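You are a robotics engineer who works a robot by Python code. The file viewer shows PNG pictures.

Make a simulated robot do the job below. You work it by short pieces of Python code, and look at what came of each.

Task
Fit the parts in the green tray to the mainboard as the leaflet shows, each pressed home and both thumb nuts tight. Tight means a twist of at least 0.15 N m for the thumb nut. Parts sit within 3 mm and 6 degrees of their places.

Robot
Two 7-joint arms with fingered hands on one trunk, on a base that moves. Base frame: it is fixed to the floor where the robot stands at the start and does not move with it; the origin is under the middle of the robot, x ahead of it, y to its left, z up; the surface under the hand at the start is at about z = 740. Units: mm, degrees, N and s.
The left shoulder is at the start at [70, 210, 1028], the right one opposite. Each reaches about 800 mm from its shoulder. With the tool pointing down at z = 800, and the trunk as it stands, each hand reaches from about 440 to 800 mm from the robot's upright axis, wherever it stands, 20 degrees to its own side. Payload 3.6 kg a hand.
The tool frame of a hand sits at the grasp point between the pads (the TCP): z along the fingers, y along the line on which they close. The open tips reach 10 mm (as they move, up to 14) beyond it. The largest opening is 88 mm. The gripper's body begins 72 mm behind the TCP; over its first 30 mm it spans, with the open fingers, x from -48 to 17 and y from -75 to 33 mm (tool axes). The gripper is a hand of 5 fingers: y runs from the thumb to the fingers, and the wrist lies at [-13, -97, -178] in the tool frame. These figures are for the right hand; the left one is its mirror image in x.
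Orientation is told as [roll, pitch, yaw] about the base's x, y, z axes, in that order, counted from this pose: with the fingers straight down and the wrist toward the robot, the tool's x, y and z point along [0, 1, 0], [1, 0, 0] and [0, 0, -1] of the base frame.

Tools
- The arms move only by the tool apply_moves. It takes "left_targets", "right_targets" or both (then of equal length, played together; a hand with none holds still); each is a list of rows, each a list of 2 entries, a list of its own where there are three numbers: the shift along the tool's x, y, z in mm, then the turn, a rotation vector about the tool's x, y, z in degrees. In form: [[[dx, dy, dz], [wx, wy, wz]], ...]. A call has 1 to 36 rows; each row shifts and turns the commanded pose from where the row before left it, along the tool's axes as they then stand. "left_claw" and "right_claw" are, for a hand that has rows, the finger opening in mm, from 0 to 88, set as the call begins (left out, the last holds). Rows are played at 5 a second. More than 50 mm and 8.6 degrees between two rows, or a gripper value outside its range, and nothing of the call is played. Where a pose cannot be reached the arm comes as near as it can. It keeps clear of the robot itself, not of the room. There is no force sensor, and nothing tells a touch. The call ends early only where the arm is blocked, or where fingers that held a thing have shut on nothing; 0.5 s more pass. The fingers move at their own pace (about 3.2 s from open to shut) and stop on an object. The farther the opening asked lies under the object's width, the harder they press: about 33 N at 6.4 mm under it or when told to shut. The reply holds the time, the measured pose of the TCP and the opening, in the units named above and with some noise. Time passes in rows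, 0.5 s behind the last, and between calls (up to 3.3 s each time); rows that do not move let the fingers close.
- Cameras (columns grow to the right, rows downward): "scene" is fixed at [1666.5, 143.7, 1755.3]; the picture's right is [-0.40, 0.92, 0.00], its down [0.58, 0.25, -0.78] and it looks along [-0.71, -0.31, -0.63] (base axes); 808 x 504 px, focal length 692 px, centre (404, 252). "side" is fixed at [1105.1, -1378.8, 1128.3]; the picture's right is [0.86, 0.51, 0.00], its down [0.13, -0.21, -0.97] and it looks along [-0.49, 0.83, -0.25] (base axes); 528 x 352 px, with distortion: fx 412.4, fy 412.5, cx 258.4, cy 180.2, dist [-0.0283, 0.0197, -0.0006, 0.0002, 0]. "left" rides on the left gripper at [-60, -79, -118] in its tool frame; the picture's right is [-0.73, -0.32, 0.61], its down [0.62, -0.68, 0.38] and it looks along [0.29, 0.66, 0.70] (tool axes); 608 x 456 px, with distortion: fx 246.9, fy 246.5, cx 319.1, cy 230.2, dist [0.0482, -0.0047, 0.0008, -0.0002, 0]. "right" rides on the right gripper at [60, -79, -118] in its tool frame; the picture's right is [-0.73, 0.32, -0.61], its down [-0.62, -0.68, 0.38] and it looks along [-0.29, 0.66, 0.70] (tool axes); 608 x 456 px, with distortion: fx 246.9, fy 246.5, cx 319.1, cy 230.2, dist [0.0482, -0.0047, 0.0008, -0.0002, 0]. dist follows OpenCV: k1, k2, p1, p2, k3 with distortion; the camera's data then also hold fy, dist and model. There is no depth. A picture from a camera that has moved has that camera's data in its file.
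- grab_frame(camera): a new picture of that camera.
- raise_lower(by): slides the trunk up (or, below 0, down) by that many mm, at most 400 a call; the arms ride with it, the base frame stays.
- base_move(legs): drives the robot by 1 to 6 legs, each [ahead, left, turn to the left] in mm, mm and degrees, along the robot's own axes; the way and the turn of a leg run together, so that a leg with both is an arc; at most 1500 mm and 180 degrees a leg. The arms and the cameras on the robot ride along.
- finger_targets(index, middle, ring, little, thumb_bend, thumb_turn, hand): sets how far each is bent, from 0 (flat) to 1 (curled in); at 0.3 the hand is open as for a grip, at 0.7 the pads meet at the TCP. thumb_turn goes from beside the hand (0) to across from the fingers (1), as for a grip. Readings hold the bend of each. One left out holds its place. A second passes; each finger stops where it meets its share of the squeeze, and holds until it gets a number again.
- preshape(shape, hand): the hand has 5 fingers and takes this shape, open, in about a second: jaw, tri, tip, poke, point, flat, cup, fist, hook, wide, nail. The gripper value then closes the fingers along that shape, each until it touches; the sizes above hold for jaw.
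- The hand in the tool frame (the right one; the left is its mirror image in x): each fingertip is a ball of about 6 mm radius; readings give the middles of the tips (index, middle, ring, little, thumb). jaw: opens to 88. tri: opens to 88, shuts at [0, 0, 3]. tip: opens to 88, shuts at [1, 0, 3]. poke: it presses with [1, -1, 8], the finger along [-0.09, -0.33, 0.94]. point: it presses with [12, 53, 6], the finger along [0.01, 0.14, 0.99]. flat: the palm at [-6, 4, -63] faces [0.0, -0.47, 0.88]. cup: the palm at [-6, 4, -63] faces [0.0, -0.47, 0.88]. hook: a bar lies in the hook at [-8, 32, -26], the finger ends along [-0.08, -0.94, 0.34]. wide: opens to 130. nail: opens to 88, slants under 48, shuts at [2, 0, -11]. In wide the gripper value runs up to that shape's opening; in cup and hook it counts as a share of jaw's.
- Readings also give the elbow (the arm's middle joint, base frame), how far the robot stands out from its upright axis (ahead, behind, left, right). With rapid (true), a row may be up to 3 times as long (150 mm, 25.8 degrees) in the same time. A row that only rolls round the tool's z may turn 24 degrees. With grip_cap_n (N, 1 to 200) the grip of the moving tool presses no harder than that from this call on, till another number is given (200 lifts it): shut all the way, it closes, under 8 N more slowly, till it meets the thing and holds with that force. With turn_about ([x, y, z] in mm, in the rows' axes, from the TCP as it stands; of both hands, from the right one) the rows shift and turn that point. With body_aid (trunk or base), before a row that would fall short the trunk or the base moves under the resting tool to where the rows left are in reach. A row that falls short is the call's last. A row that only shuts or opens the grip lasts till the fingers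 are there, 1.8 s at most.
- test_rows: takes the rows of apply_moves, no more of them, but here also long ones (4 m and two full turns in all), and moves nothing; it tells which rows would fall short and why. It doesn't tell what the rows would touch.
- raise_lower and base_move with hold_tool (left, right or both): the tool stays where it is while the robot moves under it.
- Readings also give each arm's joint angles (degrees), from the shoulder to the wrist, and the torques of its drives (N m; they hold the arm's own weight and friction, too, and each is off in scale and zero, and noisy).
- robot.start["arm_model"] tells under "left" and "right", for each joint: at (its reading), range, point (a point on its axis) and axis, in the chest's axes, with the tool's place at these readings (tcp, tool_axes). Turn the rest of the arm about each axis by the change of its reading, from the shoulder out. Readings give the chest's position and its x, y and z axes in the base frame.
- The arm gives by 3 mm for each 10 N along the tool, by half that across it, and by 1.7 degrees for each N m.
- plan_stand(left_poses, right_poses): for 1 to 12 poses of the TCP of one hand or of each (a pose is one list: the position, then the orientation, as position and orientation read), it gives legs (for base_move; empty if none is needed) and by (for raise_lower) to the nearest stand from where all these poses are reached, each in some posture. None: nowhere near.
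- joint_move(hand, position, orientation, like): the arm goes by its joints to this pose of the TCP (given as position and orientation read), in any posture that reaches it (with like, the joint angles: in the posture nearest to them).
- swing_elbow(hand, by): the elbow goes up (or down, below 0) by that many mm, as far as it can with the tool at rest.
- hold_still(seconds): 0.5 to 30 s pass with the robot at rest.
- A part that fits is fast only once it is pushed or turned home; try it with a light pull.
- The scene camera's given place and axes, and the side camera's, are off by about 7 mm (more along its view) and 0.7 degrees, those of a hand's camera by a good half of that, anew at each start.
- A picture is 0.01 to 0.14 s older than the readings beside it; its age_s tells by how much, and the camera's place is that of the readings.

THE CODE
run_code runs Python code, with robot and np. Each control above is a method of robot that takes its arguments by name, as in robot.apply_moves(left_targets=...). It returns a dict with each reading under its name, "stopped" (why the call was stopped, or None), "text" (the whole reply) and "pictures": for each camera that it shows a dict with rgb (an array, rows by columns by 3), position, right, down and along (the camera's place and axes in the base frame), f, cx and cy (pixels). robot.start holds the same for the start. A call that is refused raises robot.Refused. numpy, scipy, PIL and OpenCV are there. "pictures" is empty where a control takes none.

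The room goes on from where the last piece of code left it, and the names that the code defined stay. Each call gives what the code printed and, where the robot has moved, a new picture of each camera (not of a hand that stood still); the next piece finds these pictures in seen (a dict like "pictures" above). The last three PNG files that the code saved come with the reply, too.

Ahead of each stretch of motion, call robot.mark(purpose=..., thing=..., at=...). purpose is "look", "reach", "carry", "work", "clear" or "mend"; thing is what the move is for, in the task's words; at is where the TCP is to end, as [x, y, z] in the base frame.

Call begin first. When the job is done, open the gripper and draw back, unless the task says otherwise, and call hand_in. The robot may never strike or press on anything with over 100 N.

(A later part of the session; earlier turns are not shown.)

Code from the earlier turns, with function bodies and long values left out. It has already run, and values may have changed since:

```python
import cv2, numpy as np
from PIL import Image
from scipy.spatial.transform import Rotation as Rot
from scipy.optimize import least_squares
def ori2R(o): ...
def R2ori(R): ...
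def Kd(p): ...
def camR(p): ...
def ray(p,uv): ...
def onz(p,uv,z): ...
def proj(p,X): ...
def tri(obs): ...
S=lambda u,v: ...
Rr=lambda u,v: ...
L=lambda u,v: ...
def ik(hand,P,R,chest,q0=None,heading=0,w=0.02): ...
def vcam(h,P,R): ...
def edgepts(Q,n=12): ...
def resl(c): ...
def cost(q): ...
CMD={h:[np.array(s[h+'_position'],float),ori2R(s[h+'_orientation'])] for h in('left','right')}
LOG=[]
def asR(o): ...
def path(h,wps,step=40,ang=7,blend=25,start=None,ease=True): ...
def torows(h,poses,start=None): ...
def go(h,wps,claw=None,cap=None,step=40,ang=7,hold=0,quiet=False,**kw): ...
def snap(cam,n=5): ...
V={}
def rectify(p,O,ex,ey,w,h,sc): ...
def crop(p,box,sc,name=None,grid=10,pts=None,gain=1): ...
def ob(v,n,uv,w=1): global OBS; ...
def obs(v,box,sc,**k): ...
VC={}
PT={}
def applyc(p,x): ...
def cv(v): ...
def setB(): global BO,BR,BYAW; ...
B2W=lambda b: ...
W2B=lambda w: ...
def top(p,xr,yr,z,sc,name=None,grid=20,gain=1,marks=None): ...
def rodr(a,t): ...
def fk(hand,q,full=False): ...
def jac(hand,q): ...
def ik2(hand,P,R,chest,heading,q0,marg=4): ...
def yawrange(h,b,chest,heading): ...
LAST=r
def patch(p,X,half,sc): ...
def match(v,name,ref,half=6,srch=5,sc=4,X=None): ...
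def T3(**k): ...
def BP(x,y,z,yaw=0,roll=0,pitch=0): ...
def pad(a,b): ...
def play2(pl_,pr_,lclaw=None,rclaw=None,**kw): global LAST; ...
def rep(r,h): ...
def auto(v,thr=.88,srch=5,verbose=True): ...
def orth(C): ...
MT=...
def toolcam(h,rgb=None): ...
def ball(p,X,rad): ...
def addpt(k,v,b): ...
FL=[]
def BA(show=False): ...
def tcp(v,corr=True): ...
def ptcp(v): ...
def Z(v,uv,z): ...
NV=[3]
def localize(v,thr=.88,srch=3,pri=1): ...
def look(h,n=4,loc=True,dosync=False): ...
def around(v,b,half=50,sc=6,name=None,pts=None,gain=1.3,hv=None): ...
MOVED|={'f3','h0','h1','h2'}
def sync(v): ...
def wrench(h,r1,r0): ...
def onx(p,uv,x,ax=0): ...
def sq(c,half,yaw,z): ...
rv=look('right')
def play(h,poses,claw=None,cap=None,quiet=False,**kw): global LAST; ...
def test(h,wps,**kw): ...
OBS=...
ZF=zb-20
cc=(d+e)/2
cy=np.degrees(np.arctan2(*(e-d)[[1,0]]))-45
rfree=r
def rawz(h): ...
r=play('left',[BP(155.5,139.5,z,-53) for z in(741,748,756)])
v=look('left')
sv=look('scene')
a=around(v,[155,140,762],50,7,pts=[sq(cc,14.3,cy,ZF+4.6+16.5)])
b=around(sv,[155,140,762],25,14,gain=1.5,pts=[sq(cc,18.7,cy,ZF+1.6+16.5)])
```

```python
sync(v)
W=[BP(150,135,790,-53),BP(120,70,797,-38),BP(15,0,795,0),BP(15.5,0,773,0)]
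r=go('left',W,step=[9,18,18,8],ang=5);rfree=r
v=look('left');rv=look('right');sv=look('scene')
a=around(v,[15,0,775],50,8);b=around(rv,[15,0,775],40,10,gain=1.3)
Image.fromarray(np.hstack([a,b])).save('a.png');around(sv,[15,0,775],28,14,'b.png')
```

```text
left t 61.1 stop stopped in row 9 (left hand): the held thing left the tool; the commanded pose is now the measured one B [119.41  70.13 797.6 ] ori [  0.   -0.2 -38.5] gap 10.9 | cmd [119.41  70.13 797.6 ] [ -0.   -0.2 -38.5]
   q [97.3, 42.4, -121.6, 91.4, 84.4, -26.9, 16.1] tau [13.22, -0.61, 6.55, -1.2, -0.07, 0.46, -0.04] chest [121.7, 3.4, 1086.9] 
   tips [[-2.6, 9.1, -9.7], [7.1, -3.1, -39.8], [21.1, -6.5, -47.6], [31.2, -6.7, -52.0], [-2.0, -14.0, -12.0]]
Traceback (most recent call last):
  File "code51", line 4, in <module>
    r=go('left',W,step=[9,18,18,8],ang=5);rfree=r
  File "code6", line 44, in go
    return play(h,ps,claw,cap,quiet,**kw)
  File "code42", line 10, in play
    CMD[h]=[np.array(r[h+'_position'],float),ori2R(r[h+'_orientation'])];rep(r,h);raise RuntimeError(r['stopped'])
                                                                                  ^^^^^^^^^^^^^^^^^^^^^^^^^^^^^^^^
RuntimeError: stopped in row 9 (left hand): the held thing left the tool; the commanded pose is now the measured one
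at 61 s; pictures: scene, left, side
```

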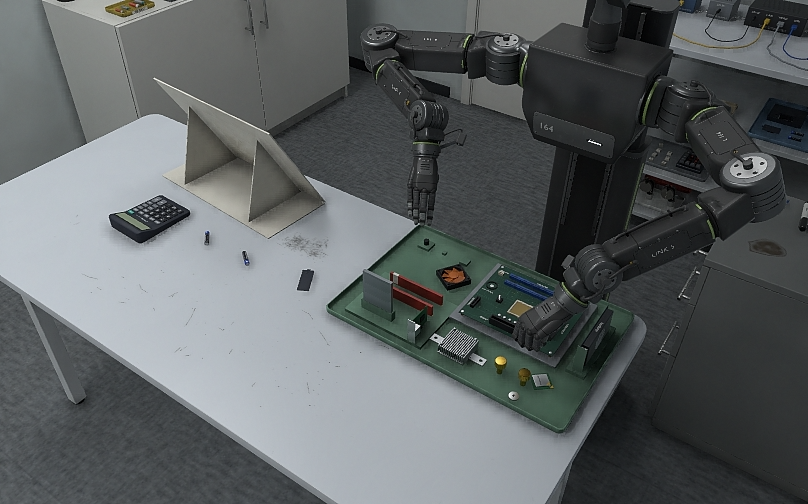

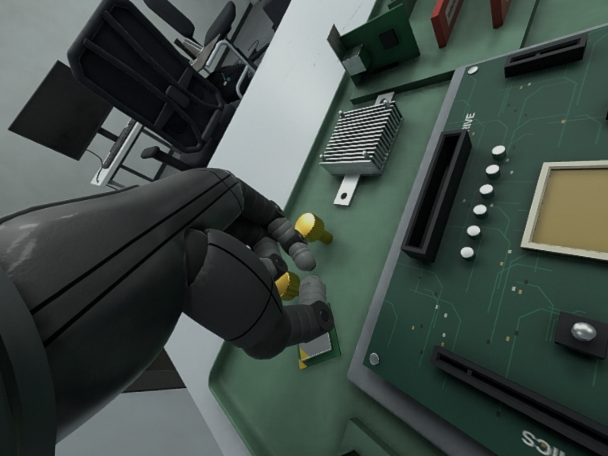

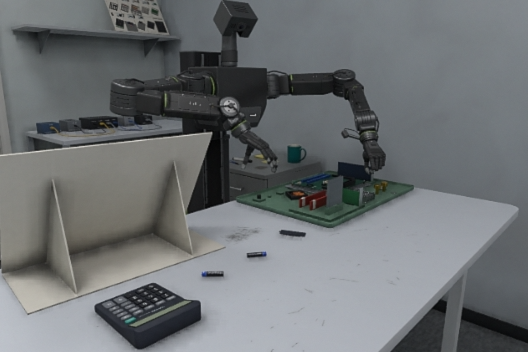

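```python
v=look('left');sv=look('scene');sync(v)
a=top(v,(110,220),(60,170),ZF+4.6,6,grid=10);b=top(sv,(110,220),(60,170),ZF+4.6,6,grid=10)
Image.fromarray(np.hstack([a,b])).save('a.png')
ims=[crop(V[w],(275,225,355,325),6.5,gain=1.3) for w in('left27','left28','left29')]
Image.fromarray(np.hstack(ims)).save('b.png')
def shift(v0,v1,uv,half=5):
    g=[cv2.cvtColor(V[w]['rgb'],cv2.COLOR_RGB2GRAY) for w in(v0,v1)]
    sc=10;a=crop(V[v0],(uv[0]-half,uv[1]-half,uv[0]+half,uv[1]+half),sc,grid=0);b=crop(V[v1],(uv[0]-half-4,uv[1]-half-4,uv[0]+half+4,uv[1]+half+4),sc,grid=0)
    m=cv2.matchTemplate(b,a,cv2.TM_CCOEFF_NORMED);j,i=np.unravel_index(m.argmax(),m.shape);return (round(i/sc-4,1),round(j/sc-4,1),round(float(m.max()),2))
for nme,u in dict(F=(287,269),R=(317,243),Y=(297,302),Y2=(295,315),idx=(296,245)).items():print(nme,np.array(shift('left27','left28',u,4)),np.array(shift('left28','left29',u,4)))
tl=toolcam('left');X=np.array([0,0,-8.]);print([proj(tl,X+e)-proj(tl,X) for e in np.eye(3)])
```

```text
left31 n 16 rms 0.63 corr [ 0.58 -0.49 -0.01 -0.04  0.02 -0.04]
left31 raw [119.89  71.56 796.53] [  0.14  -0.06 -38.64] minus cmd [ 0.49  1.44 -1.07]
left31 vis [119.47  70.97 796.31] [  0.11  -0.04 -38.6 ] minus cmd [ 0.06  0.85 -1.29]
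F [-2.6   1.2   0.87] [-0.2  -0.5   0.98]
R [-0.3   0.3   0.98] [1.2  0.   0.98]
Y [-0.1   0.5   0.92] [ 0.1  -0.5   0.93]
Y2 [-0.1   0.6   0.98] [ 0.3  -0.1   0.65]
idx [ 4.  -4.   0.4] [ 0.4  -0.4   0.99]
[array([-1.28,  1.01]), array([-0.5 , -1.43]), array([1.14, 0.47])]
at 61 s; pictures: a.png, b.png
```

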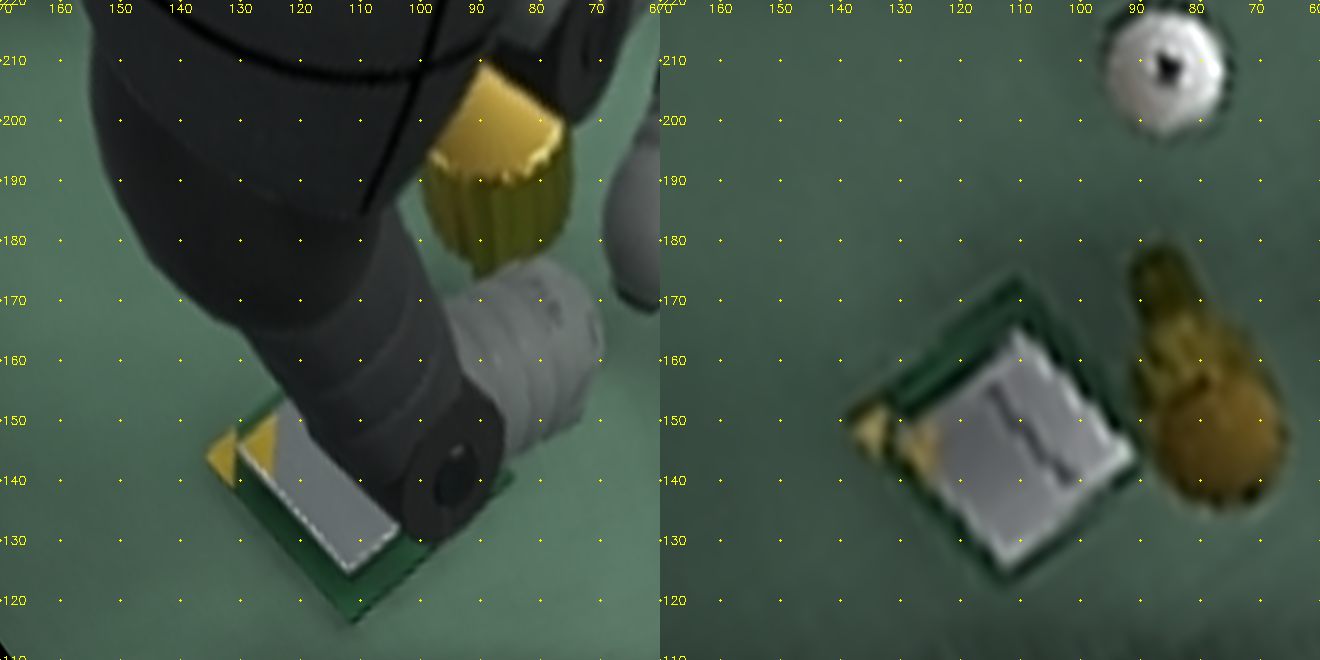

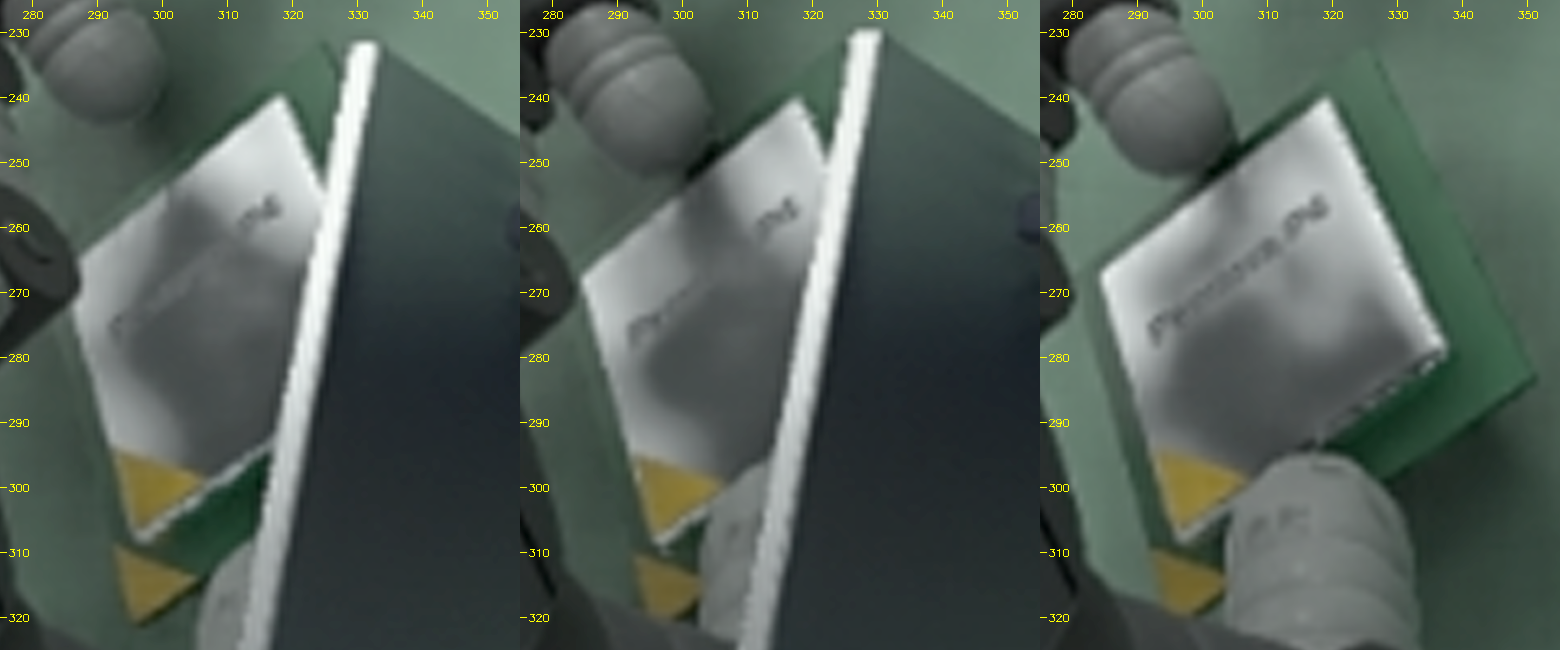

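```python
test('left',[BP(144,110,790,42),BP(144,110,741,42),BP(144,110,790,42),BP(100,60,792,55),BP(15,0,790,90),BP(15,0,762,93)],step=40,ang=8.5)
for o in OBS:
    if o[0]==v:print(o[1],(proj(cv(v),PT[o[1]])-o[2]).round(1),end='; ')
print(LOG[-2][1]['left_bend'],LOG[-3][1]['left_bend'],LOG[-4][1]['left_bend'],LOG[-1][1]['left_bend'])
print(LOG[-2][1]['text'])
```

```text
20 every row is in reach
scFR [-0.3  0.1]; scFL [-0.1  0.1]; skFR [-0.4  0.6]; skFL [-0.3  0.6]; hsL [0.1 0.1]; c1 [-0.   0.1]; c2 [0.1 0. ]; c3 [-0.1  0. ]; c4 [-0.1  0.1]; c5 [ 0.2 -0.2]; c6 [ 0.2 -0.2]; f2 [-0.2 -0. ]; f4 [-0.  -0.1]; f5 [ 0. -0.]; d0 [-0.   0.1]; d1 [ 2.7 -2. ]; [0.66, 1.0, 1.0, 1.0, 0.44, 1.0] [0.66, 0.97, 0.99, 1.0, 0.44, 1.0] [0.56, 0.93, 0.95, 0.96, 0.38, 1.0] [0.74, 0.93, 0.95, 0.96, 0.5, 1.0]
t: 58.8
left_position: [773.9, 91.6, 757.0]
left_orientation: [0.3, 0.0, -65.6]
left_finger_gap: 31.5
left_shape: nail
left_bend: [0.66, 1.0, 1.0, 1.0, 0.44, 1.0]
left_fingertips: [[-1.1, 21.2, -11.3], [7.3, -1.9, -47.9], [21.0, -4.9, -54.2], [30.6, -5.6, -58.8], [-0.7, -24.0, -10.6]]
left_joint angles: [79.8, 43.2, -102.3, 66.9, 117.6, -38.8, -45.3]
left_joint torques: [14.31, 1.93, 6.21, -0.28, 0.1, 0.31, 0.05]
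left_elbow: [509.6, 324.7, 1040.3]
right_position: [461.7, -281.1, 850.2]
right_orientation: [-0.1, 0.1, 17.6]
right_finger_gap: 87.6
right_shape: jaw
right_bend: [0.3, 0.3, 0.3, 0.3, 0.3, 0.97]
right_fingertips: [[5.6, 49.0, 2.3], [-9.1, 49.3, 3.1], [-23.0, 50.2, 0.1], [-36.3, 48.6, -15.6], [0.0, -49.7, 0.9]]
right_joint angles: [79.9, 78.1, -93.5, 140.1, 54.3, -53.3, 41.8]
right_joint torques: [6.54, 0.73, 4.76, 1.77, -0.13, 0.42, 0.1]
right_elbow: [163.8, -521.6, 1072.3]
left joints allow a turn about the tool's z of: [40.0, -10.0]
trunk travel left (down, up): [-624.0, 316.0]
robot x, y, heading: [119.8, 5.1, -12.6]
stands out: [673.0, 267.0, 467.0, 568.0]
chest position: [121.9, 3.6, 1086.7]
chest axes: [[0.9754, -0.2205, -0.0027], [0.2205, 0.9754, 0.0002], [0.0026, -0.0007, 1.0]]
at 61 s; pictures: scene, side
```

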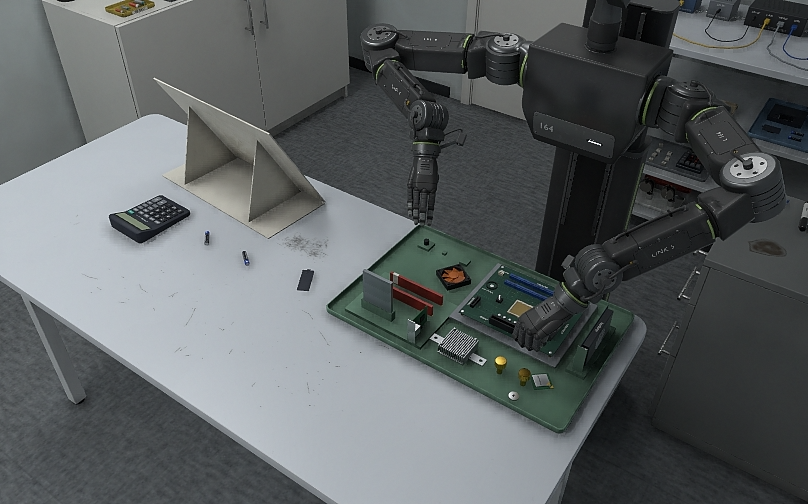

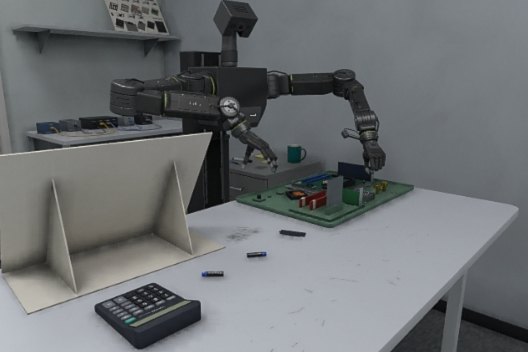

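```python
def localize(v,thr=.82,srch=3,pri=1.5):
    global OBS
    VC[v]=np.zeros(6);OBS=[o for o in OBS if o[0]!=v];auto(v,thr,srch,False)
    for it in range(2):
        O=[o for o in OBS if o[0]==v]
        if len(O)<2:print(v,'few points',len(O));OBS=[o for o in OBS if o[0]!=v];return
        X=np.array([PT[o[1]] for o in O]);uv=np.array([o[2] for o in O]);w=np.array([o[3] for o in O])
        def f(x):
            VC[v]=x;return np.r_[((proj(cv(v),X)-uv)*w[:,None]/.25).ravel(),x/np.array([.6,.6,.6,.06,.06,.06])/pri]
        r=least_squares(f,np.zeros(6),loss='soft_l1',f_scale=1.5);VC[v]=r.x
        e=np.linalg.norm(proj(cv(v),X)-uv,axis=1);bad={o[1] for o,a in zip(O,e) if a>.9}
        OBS=[o for o in OBS if not(o[0]==v and o[1] in bad)]
        if not bad:break
    print(v,'n',len(O),'rms',np.sqrt((e**2).mean()).round(2),'corr',r.x)
REFS={'left0','left1','left2','left19','left23','right0','right2','left17'}
def auto(v,thr=.88,srch=5,verbose=True):
    out=[]
    for k in list(PT):
        if k in MOVED or k.startswith('lf'):continue
        refs=[o[0] for o in OBS if o[1]==k and o[0]!=v and o[0] in REFS]
        if not refs:continue
        d=lambda w:(cv(w)['position']-PT[k])/np.linalg.norm(cv(w)['position']-PT[k])
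        ref=max(refs,key=lambda w:d(w)@d(v)-np.linalg.norm(cv(w)['position']-PT[k])/(600 if k in FL else 4000))
        m=match(v,k,ref,half=4 if k[0] in'cd' and k[1].isdigit() or k=='beep' else 6,srch=srch)
        if m and m[1]>thr:ob(v,k,m[0],.4 if k.startswith('sk') else 1);out.append((k,m[2].round(1).tolist()))
    if verbose:print(v,out)
robot.mark(purpose='mend',thing='processor',at=B2W([144.4,112,741]).tolist())
r=go('left',[BP(140,104,795,25),BP(144.4,112,780,42),BP(144.4,112,753,42)],claw=27.5,step=9,ang=8);rfree=r
v=look('left');around(v,[144,110,750],60,8,'b.png',pts=[sq((144,110.3),14.3,42,ZF+4.6)])
```

```text
left t 64.7 stop None B [144.98 110.93 754.2 ] ori [ 0.1 -0.2 42.1] gap 27.2 | cmd [144.4 112.  753. ] [ 0.  0. 42.]
   q [89.7, 28.1, -119.1, 82.5, 54.3, -70.4, 112.7] tau [13.91, -0.05, 5.55, -1.41, -0.58, -0.05, 0.05] chest [122.9, 4.2, 1087.1] 
   tips [[-2.6, 19.6, -11.4], [7.1, -3.1, -39.8], [21.1, -6.5, -47.6], [31.2, -6.7, -52.0], [-1.6, -20.1, -10.8]]
left33 n 2 rms 0.13 corr [ 0.62 -0.32 -0.6   0.01 -0.01 -0.07]
left33 raw [144.54 111.79 752.78] [ 0.01 -0.12 42.1 ] minus cmd [ 0.14 -0.21 -0.22]
left33 vis [144.84 110.91 752.94] [-0.03 -0.15 42.15] minus cmd [ 0.44 -1.09 -0.06]
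left33 box (np.float64(259.0), np.float64(220.0)) scale 8
at 65 s; pictures: scene, left, side, b.png
```

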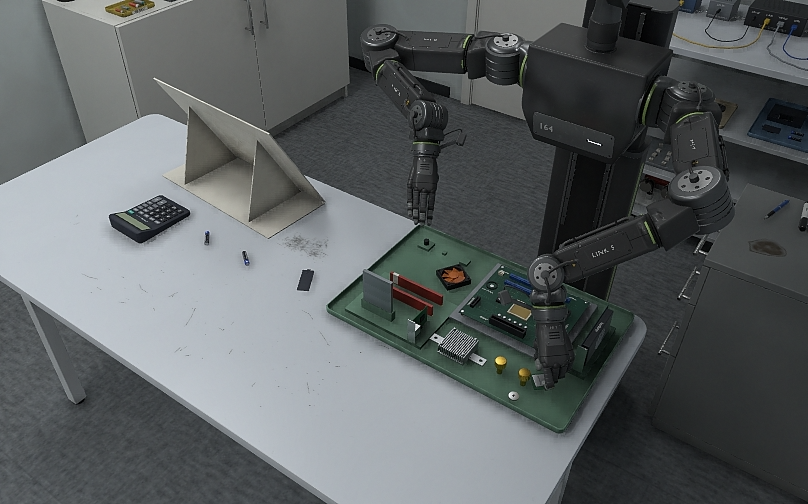

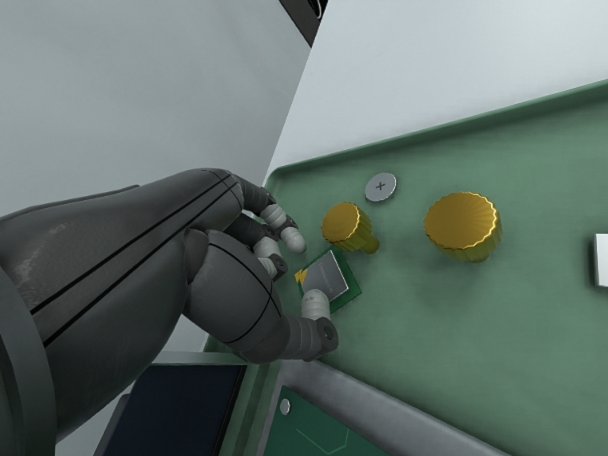

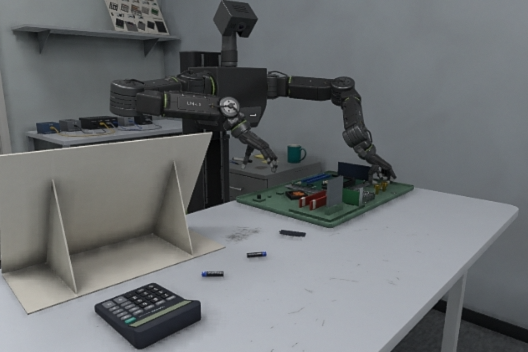

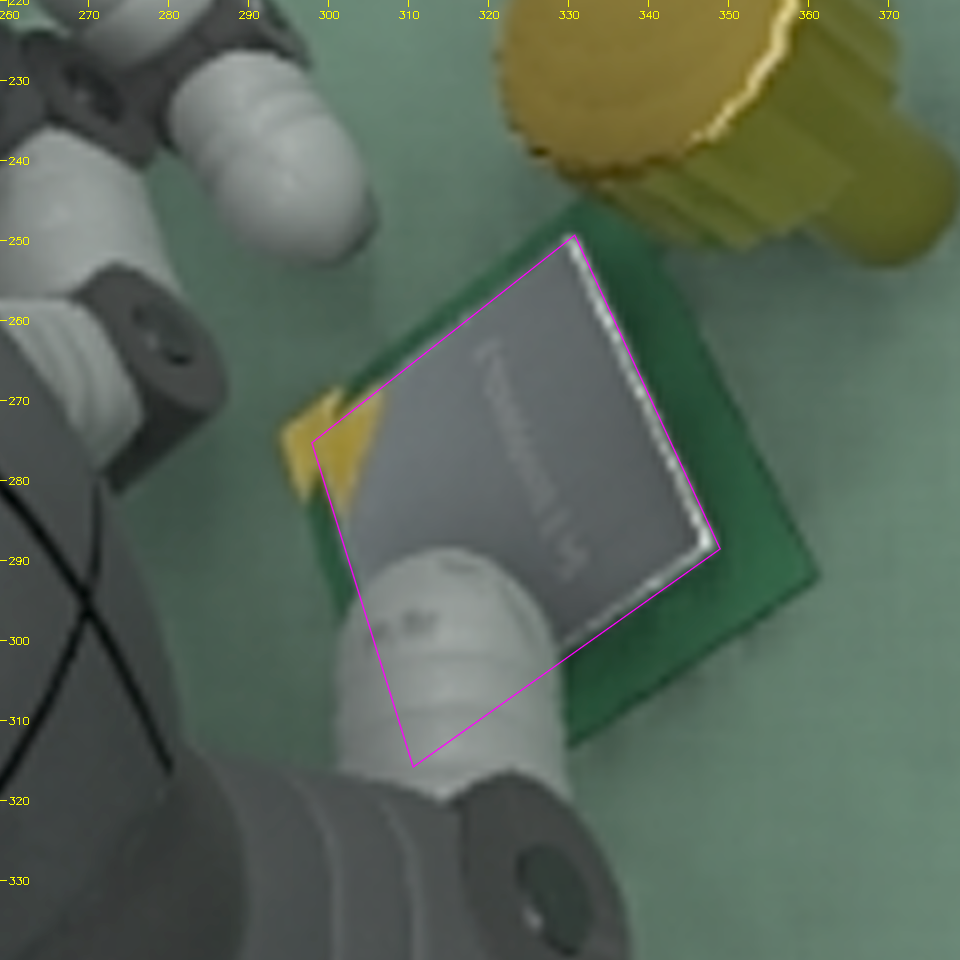

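```python
sync(v)
r=go('left',[BP(142.5,111,748,42),BP(142.5,111,739,42)],step=4);wrench('left',r,rfree)
v=look('left');around(v,[144,110,750],60,8,'a.png',pts=[sq((144.1,110.5),14.3,42,ZF+4.6)])
if tcp(v)[0][2]<742:
    r=play('left',[CMD['left']],claw=15,cap=9);print(r['left_bend'])
    v=look('left');around(v,[144,110,750],60,8,'b.png',pts=[sq((144.1,110.5),14.3,42,ZF+4.6)])
```

```text
left t 66.1 stop None B [140.63 111.6  741.2 ] ori [ 0.  -0.2 42.1] gap 27.4 | cmd [142.5 111.  739. ] [ 0.  0. 42.]
   q [88.1, 27.8, -119.3, 81.9, 53.0, -69.8, 113.7] tau [13.2, -0.21, 5.35, -1.1, -0.36, 0.01, -0.02] chest [122.6, 4.3, 1087.2] 
   tips [[-2.6, 19.6, -11.4], [7.1, -3.1, -39.8], [21.1, -6.5, -47.6], [31.2, -6.7, -52.0], [-1.6, -20.1, -10.8]]
wrench on tool (tool axes) [-0.01  0.44 -0.81 -0.11 -0.07 -0.02] | vertical only: F -0.9 at x,y -95.2 204.3
left34 n 2 rms 0.06 corr [ 1.27 -0.65 -0.2   0.02  0.01 -0.03]
left34 raw [140.89 111.78 740.49] [ 0.04 -0.11 42.17] minus cmd [-1.61  0.78  1.49]
left34 vis [141.81 110.66 740.09] [-0.   -0.12 42.18] minus cmd [-0.69 -0.34  1.09]
left34 box (np.float64(246.0), np.float64(209.0)) scale 8
left t 67.2 stop None B [141.14 111.61 740.9 ] ori [ 0.  -0.2 42.1] gap 26.0 | cmd [142.5 111.  739. ] [ 0.  0. 42.]
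   q [88.1, 27.8, -119.3, 81.7, 53.0, -69.7, 113.6] tau [13.12, 0.38, 4.97, -1.06, -0.32, -0.05, 0.0] chest [122.4, 4.2, 1087.1] 
   tips [[-1.3, 19.2, -11.5], [5.9, -2.7, -43.7], [21.2, -6.0, -51.1], [31.6, -6.3, -55.2], [-1.6, -19.0, -12.4]]
[0.7, 0.97, 0.98, 0.99, 0.5, 1.0]
left35 n 2 rms 0.07 corr [ 1.34 -0.59 -0.17  0.02  0.01 -0.04]
left35 raw [141.43 111.91 740.21] [ 0.03 -0.13 42.16] minus cmd [-1.07  0.91  1.21]
left35 vis [142.32 110.75 739.72] [-0.01 -0.15 42.18] minus cmd [-0.18 -0.25  0.72]
left35 box (np.float64(245.0), np.float64(210.0)) scale 8
at 67 s; pictures: scene, left, side, a.png, b.png
```

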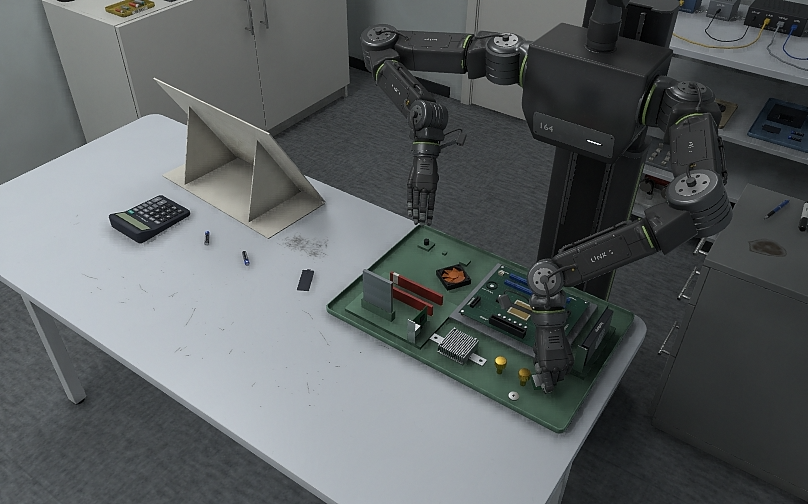

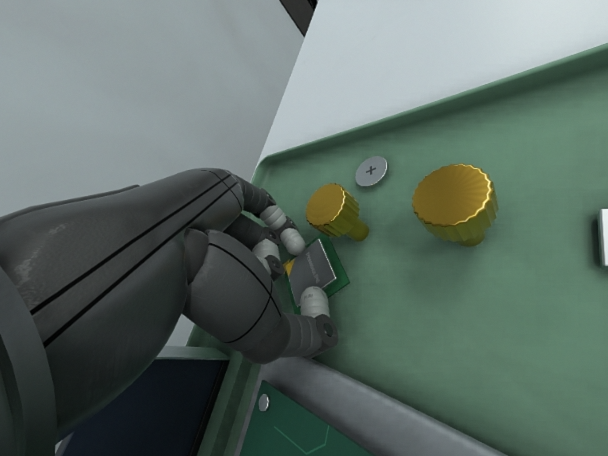

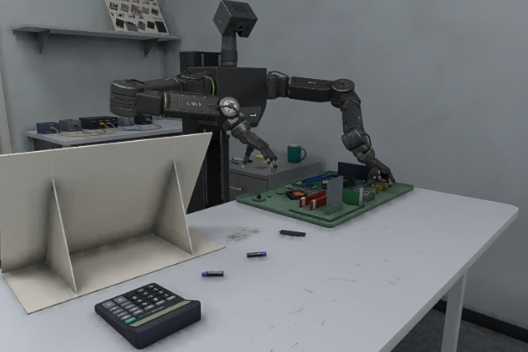

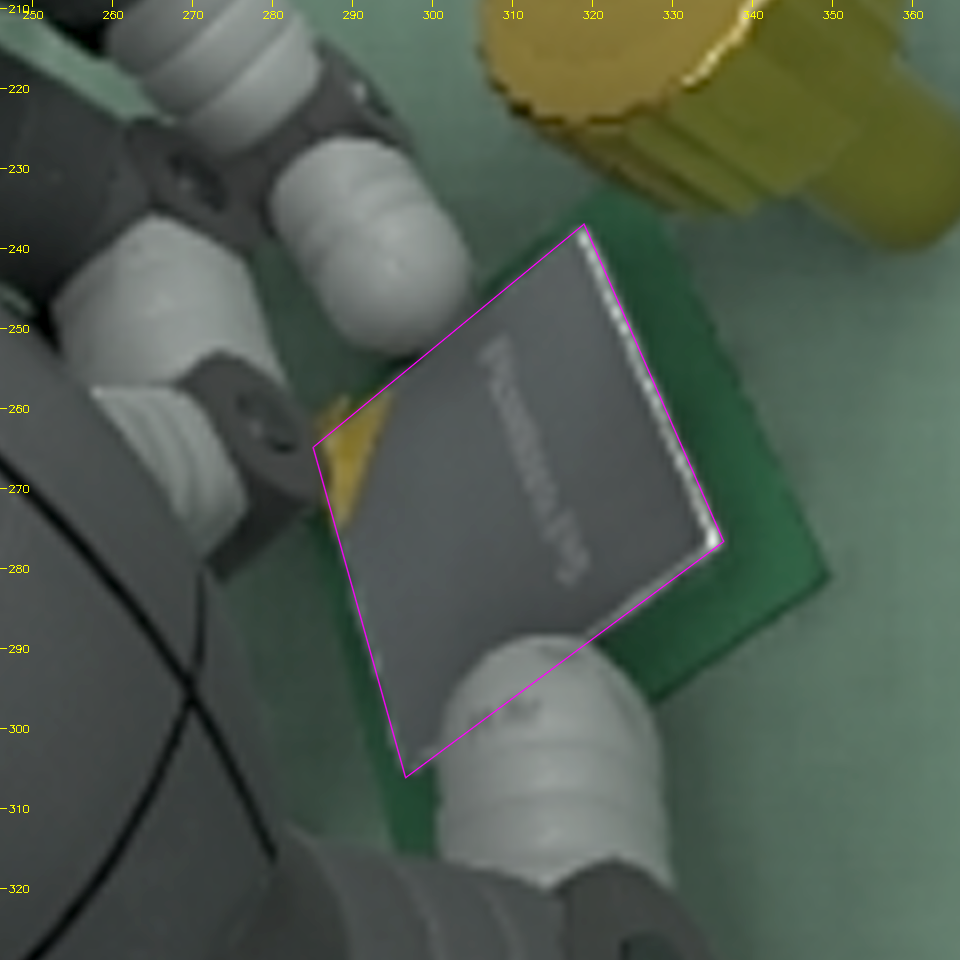

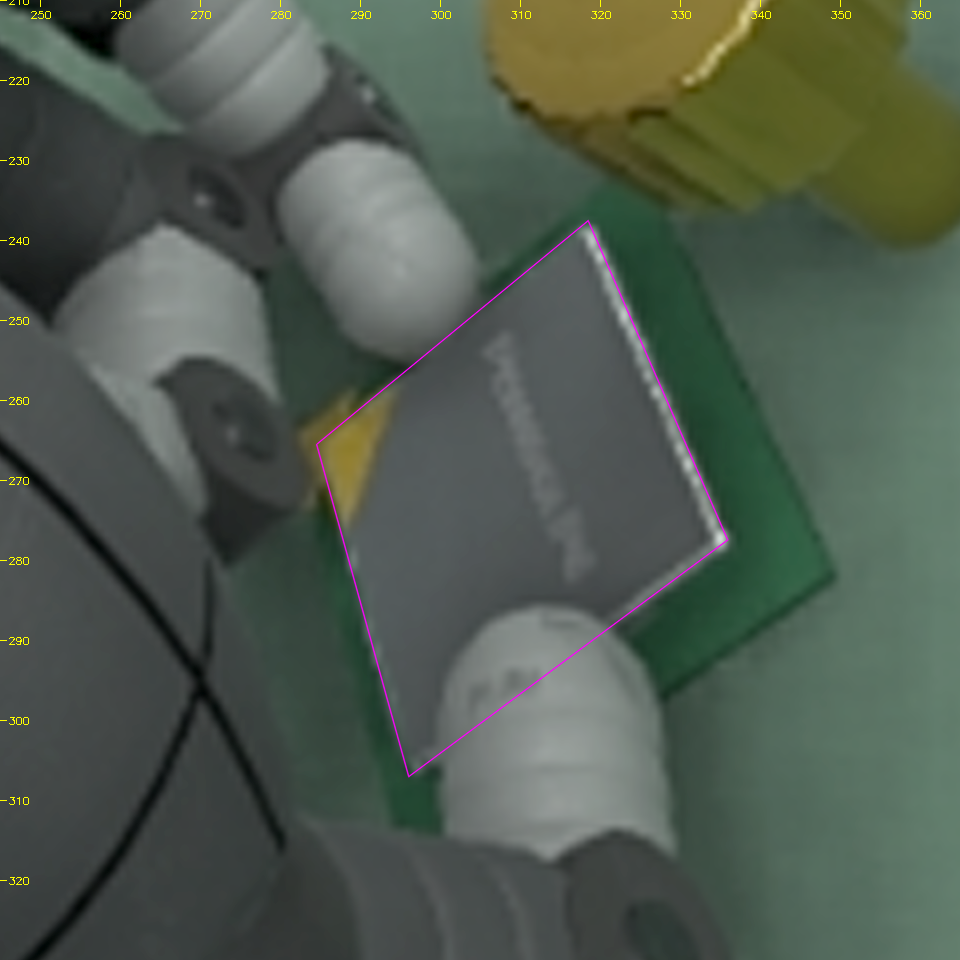

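```python
robot.mark(purpose='mend',thing='processor',at=B2W([142.5,111,744]).tolist())
def quick(h,n=3):
    w=h+str(NV[0]);NV[0]+=1;V[w]=snap(h,n);return w
KP=dict(R=(317,241),N=(333,276),Y=(290,266),sub=(346,280),idx=(297,250),th=(314,290))
def track(v0,v1):print(LAST['t'],LAST['left_finger_gap'],LAST['left_fingertips'][1][2],{k:tuple(float(a) for a in shift(v0,v1,u,4)) for k,u in KP.items()})
v0=v
r=play('left',[BP(142.5,111,744,42)],cap=5,quiet=True);w=quick('left');track(v0,w)
for i in range(2):
    LAST=robot.hold_still(seconds=1);w=quick('left');track(v0,w)
crop(V[w],(245,210,365,330),8,'a.png',gain=1.3)
```

```text
68.0 24.5 -46.8 {'R': (4.0, 2.0, 0.98), 'N': (4.0, -0.2, 0.82), 'Y': (1.7, -0.2, 0.94), 'sub': (4.0, 1.5, 0.93), 'idx': (1.7, 1.1, 1.0), 'th': (1.3, -0.7, 0.97)}
69.0 24.5 -49.5 {'R': (4.0, 2.1, 0.98), 'N': (4.0, 0.8, 0.94), 'Y': (1.6, -0.2, 0.92), 'sub': (3.9, 1.6, 0.94), 'idx': (1.9, 1.0, 1.0), 'th': (0.8, -0.7, 0.97)}
70.0 24.5 -48.2 {'R': (4.0, 2.1, 0.98), 'N': (4.0, 0.8, 0.94), 'Y': (1.5, 0.0, 0.92), 'sub': (3.9, 1.6, 0.95), 'idx': (1.9, 1.0, 1.0), 'th': (0.8, -0.7, 0.97)}
at 70 s; pictures: scene, left, side, a.png
```

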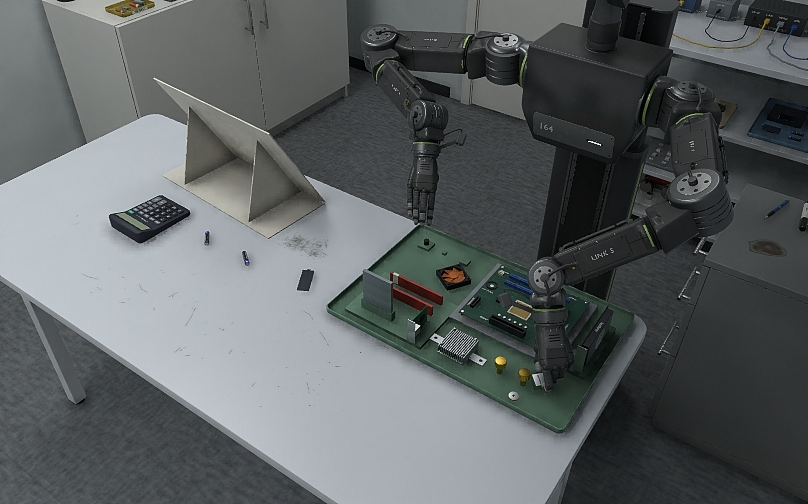

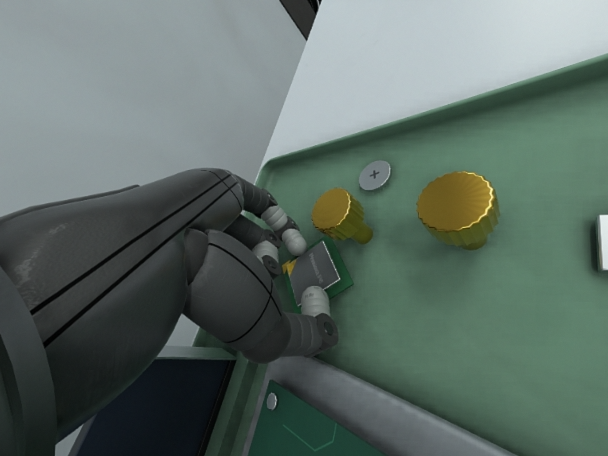

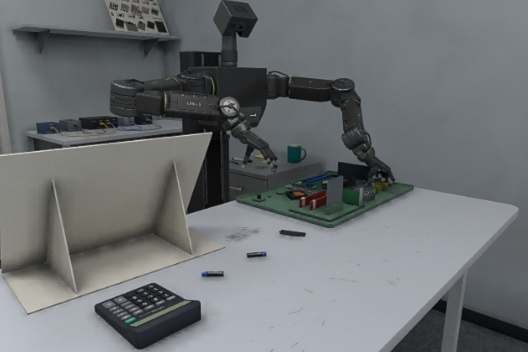

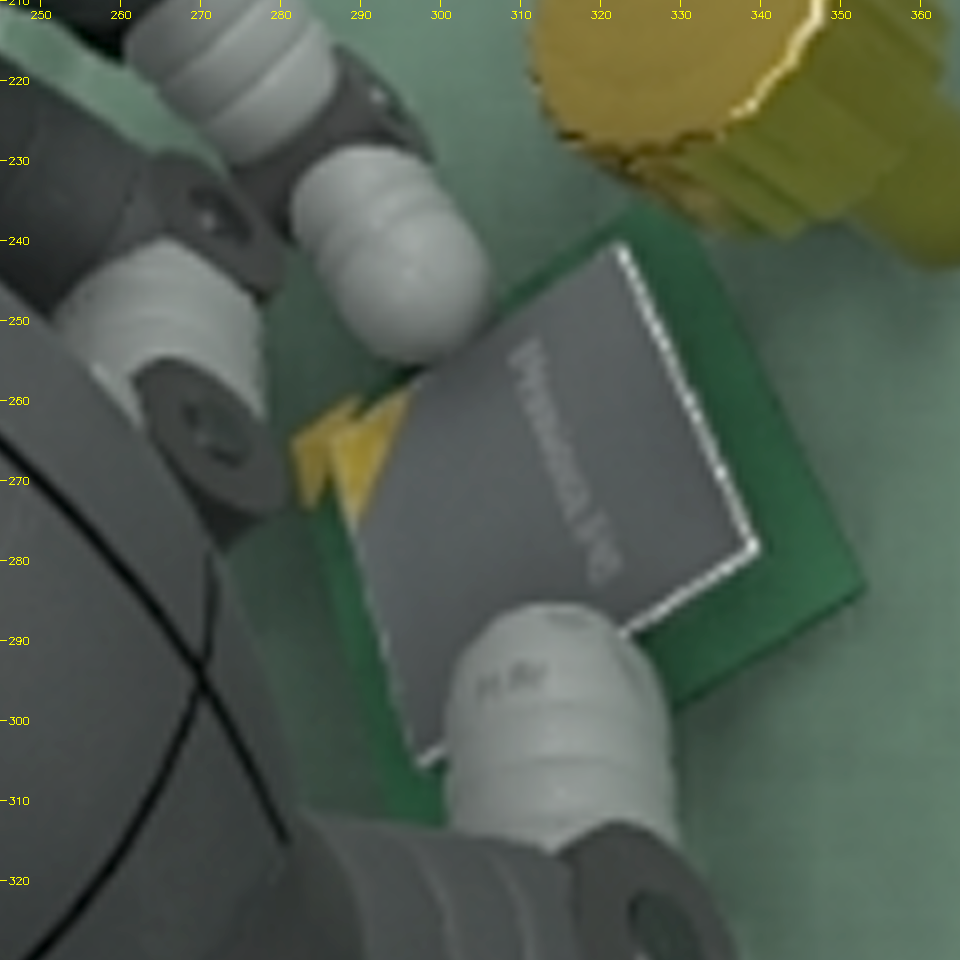

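```python
v0=w;KP=dict(R=(321,243),N=(337,277),Y=(291,266),L=(298,303),sub=(350,282),idx=(299,251),th=(315,289))
r=play('left',[BP(142.5,111,747,42),BP(142.5,111,751,42)],quiet=True);w=quick('left');track(v0,w)
for i in range(2):
    LAST=robot.hold_still(seconds=1);w=quick('left');track(v0,w)
crop(V[w],(245,210,365,330),8,'a.png',gain=1.3);print(LAST['left_fingertips'])
```

```text
70.9 24.4 -48.2 {'R': (0.2, 0.0, 0.96), 'N': (0.3, 0.1, 0.96), 'Y': (-0.1, -0.2, 0.98), 'L': (-0.2, -0.1, 0.96), 'sub': (-1.6, 1.9, 0.62), 'idx': (0.2, 0.0, 1.0), 'th': (0.1, 0.0, 1.0)}
71.9 23.8 -48.2 {'R': (0.6, 0.6, 0.95), 'N': (1.0, 1.0, 0.96), 'Y': (0.0, 0.5, 0.97), 'L': (0.5, 0.5, 0.94), 'sub': (2.0, 1.0, 0.62), 'idx': (0.1, -0.2, 1.0), 'th': (0.7, 0.7, 0.98)}
72.9 23.8 -48.2 {'R': (0.6, 0.6, 0.95), 'N': (1.0, 1.1, 0.96), 'Y': (0.0, 0.5, 0.97), 'L': (0.5, 0.5, 0.94), 'sub': (2.0, 1.0, 0.62), 'idx': (0.0, -0.2, 1.0), 'th': (0.7, 0.7, 0.98)}
[[-1.4, 18.3, -10.4], [7.3, -2.5, -48.2], [21.2, -4.7, -53.5], [30.8, -4.9, -59.9], [-2.6, -19.2, -10.7]]
at 73 s; pictures: scene, left, side, a.png
```

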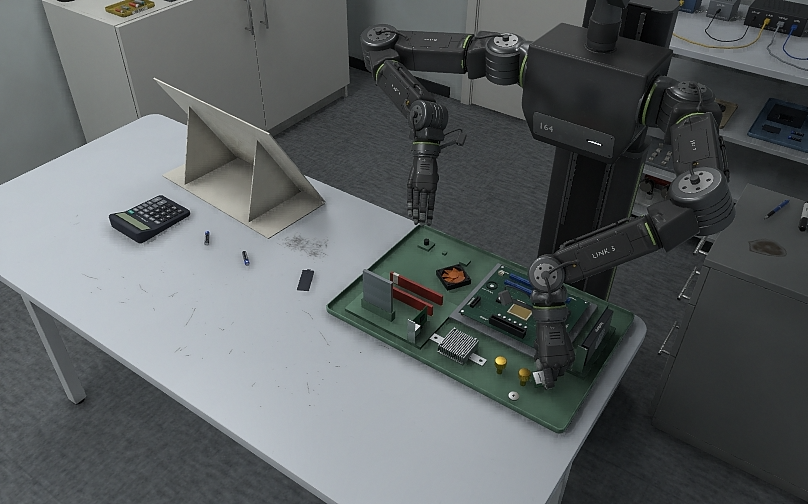

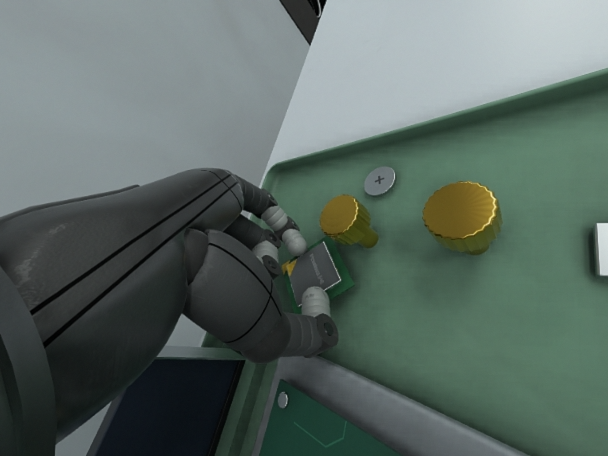

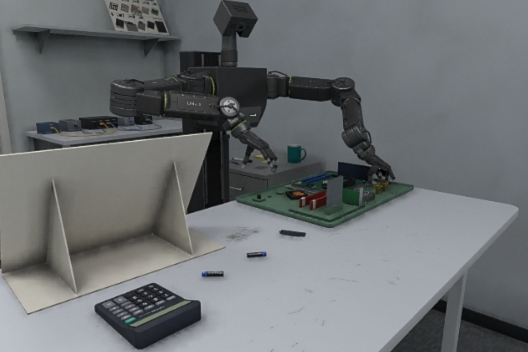

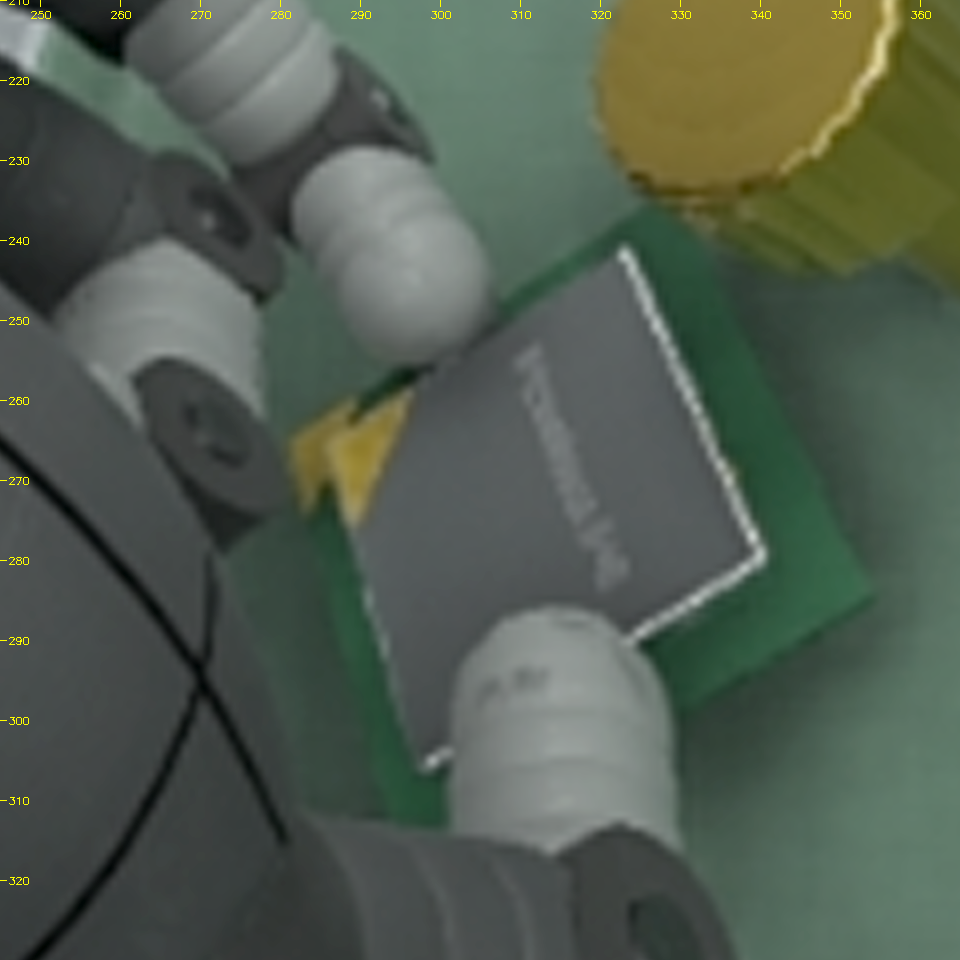

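```python
from scipy.interpolate import PchipInterpolator
from scipy.ndimage import gaussian_filter1d
def spath(h,wps,step=30,ang=7,sig=.8):
    # the polyline of path(), rounded at the corners and eased at the ends
    fine=path(h,wps,np.array(step)/8.,ang/8.,ease=False);P0_,R0_=CMD[h]
    k=int(8*sig*2);seq=[(P0_,R0_)]*(k+1)+fine+[fine[-1]]*k
    Pq=gaussian_filter1d(np.array([p for p,_ in seq]),8*sig,axis=0,mode='nearest',truncate=2)
    Q=Rot.from_matrix([r for _,r in seq]).as_quat()
    for i in range(1,len(Q)):
        if Q[i]@Q[i-1]<0:Q[i]*=-1
    Q=gaussian_filter1d(Q,8*sig,axis=0,mode='nearest',truncate=2)
    a,b=k//2,len(seq)-1-k//2;N=int(np.ceil((b-a)/8));ii=np.round(np.linspace(a,b,N+1)[1:]).astype(int)
    return [(Pq[i],Rot.from_quat(Q[i]).as_matrix()) for i in ii[:-1]]+[fine[-1]]
def sgo(h,wps,claw=None,cap=None,step=30,ang=7,sig=.8,check=True,**kw):
    ps=spath(h,wps,step,ang,sig)
    if check:
        t=robot.test_rows(**{h+'_targets':torows(h,ps[:36])})['text'].split('\n')[0]
        if 'every row' not in t:raise RuntimeError(t)
    return play(h,ps,claw,cap,**kw)
robot.mark(purpose='carry',thing='processor',at=B2W([15,0,764]).tolist())
r=sgo('left',[BP(140,109,783,42),BP(110,83,790,52),BP(45,27,790,80),BP(14,0,784,90),BP(14,0,773,90)],step=[7,13,15,11,6],ang=5,sig=1);rfree=r
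v=look('left');track(v0,v);rv=look('right');sv=look('scene')
a=around(v,[15,0,775],50,8);b=around(rv,[15,0,775],40,10,gain=1.3)
Image.fromarray(np.hstack([a,b])).save('a.png');around(sv,[15,0,775],28,14,'b.png')
```

```text
left t 78.5 stop None B [ 12.37   1.74 772.3 ] ori [ 0.4  0.2 89.8] gap 23.8 | cmd [ 14.   0. 773.] [ 0.  0. 90.]
   q [105.5, -0.3, -138.0, 87.9, 103.3, -80.5, 166.3] tau [14.05, 1.95, 4.08, -2.2, -0.26, -0.41, 0.05] chest [121.5, 2.4, 1087.6] 
   tips [[-1.4, 18.3, -10.4], [7.3, -2.5, -48.2], [21.2, -4.7, -53.5], [30.8, -4.9, -59.9], [-2.6, -19.2, -10.7]]
left42 n 23 rms 0.38 corr [ 1.16 -1.32 -0.66 -0.12 -0.01  0.07]
left42 raw [ 12.23   1.38 771.94] [ 0.39  0.12 89.68] minus cmd [-1.77  1.38 -1.06]
left42 vis [ 13.86   1.22 772.15] [ 0.48  0.22 89.72] minus cmd [-0.14  1.22 -0.85]
78.5 23.8 -48.2 {'R': (1.6, 2.2, 0.76), 'N': (2.1, 2.2, 0.83), 'Y': (0.0, 0.0, 0.89), 'L': (0.1, 0.3, 0.87), 'sub': (3.5, -3.3, 0.72), 'idx': (0.0, -1.7, 0.97), 'th': (0.9, 0.7, 0.95)}
right43 n 22 rms 0.25 corr [-0.44  1.1   1.91  0.04  0.03  0.04]
right43 raw [ -71.11 -291.08  850.68] [-0.07  0.14 30.11] minus cmd [-0.78 -0.21  1.  ]
right43 vis [ -70.25 -291.62  848.73] [-0.05  0.07 30.09] minus cmd [ 0.08 -0.75 -0.95]
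left42 box (np.float64(264.0), np.float64(227.0)) scale 8
right43 box (np.float64(157.0), np.float64(-18.0)) scale 10
scene44 box (np.float64(494.0), np.float64(279.0)) scale 14
at 78 s; pictures: scene, left, side, a.png, b.png
```

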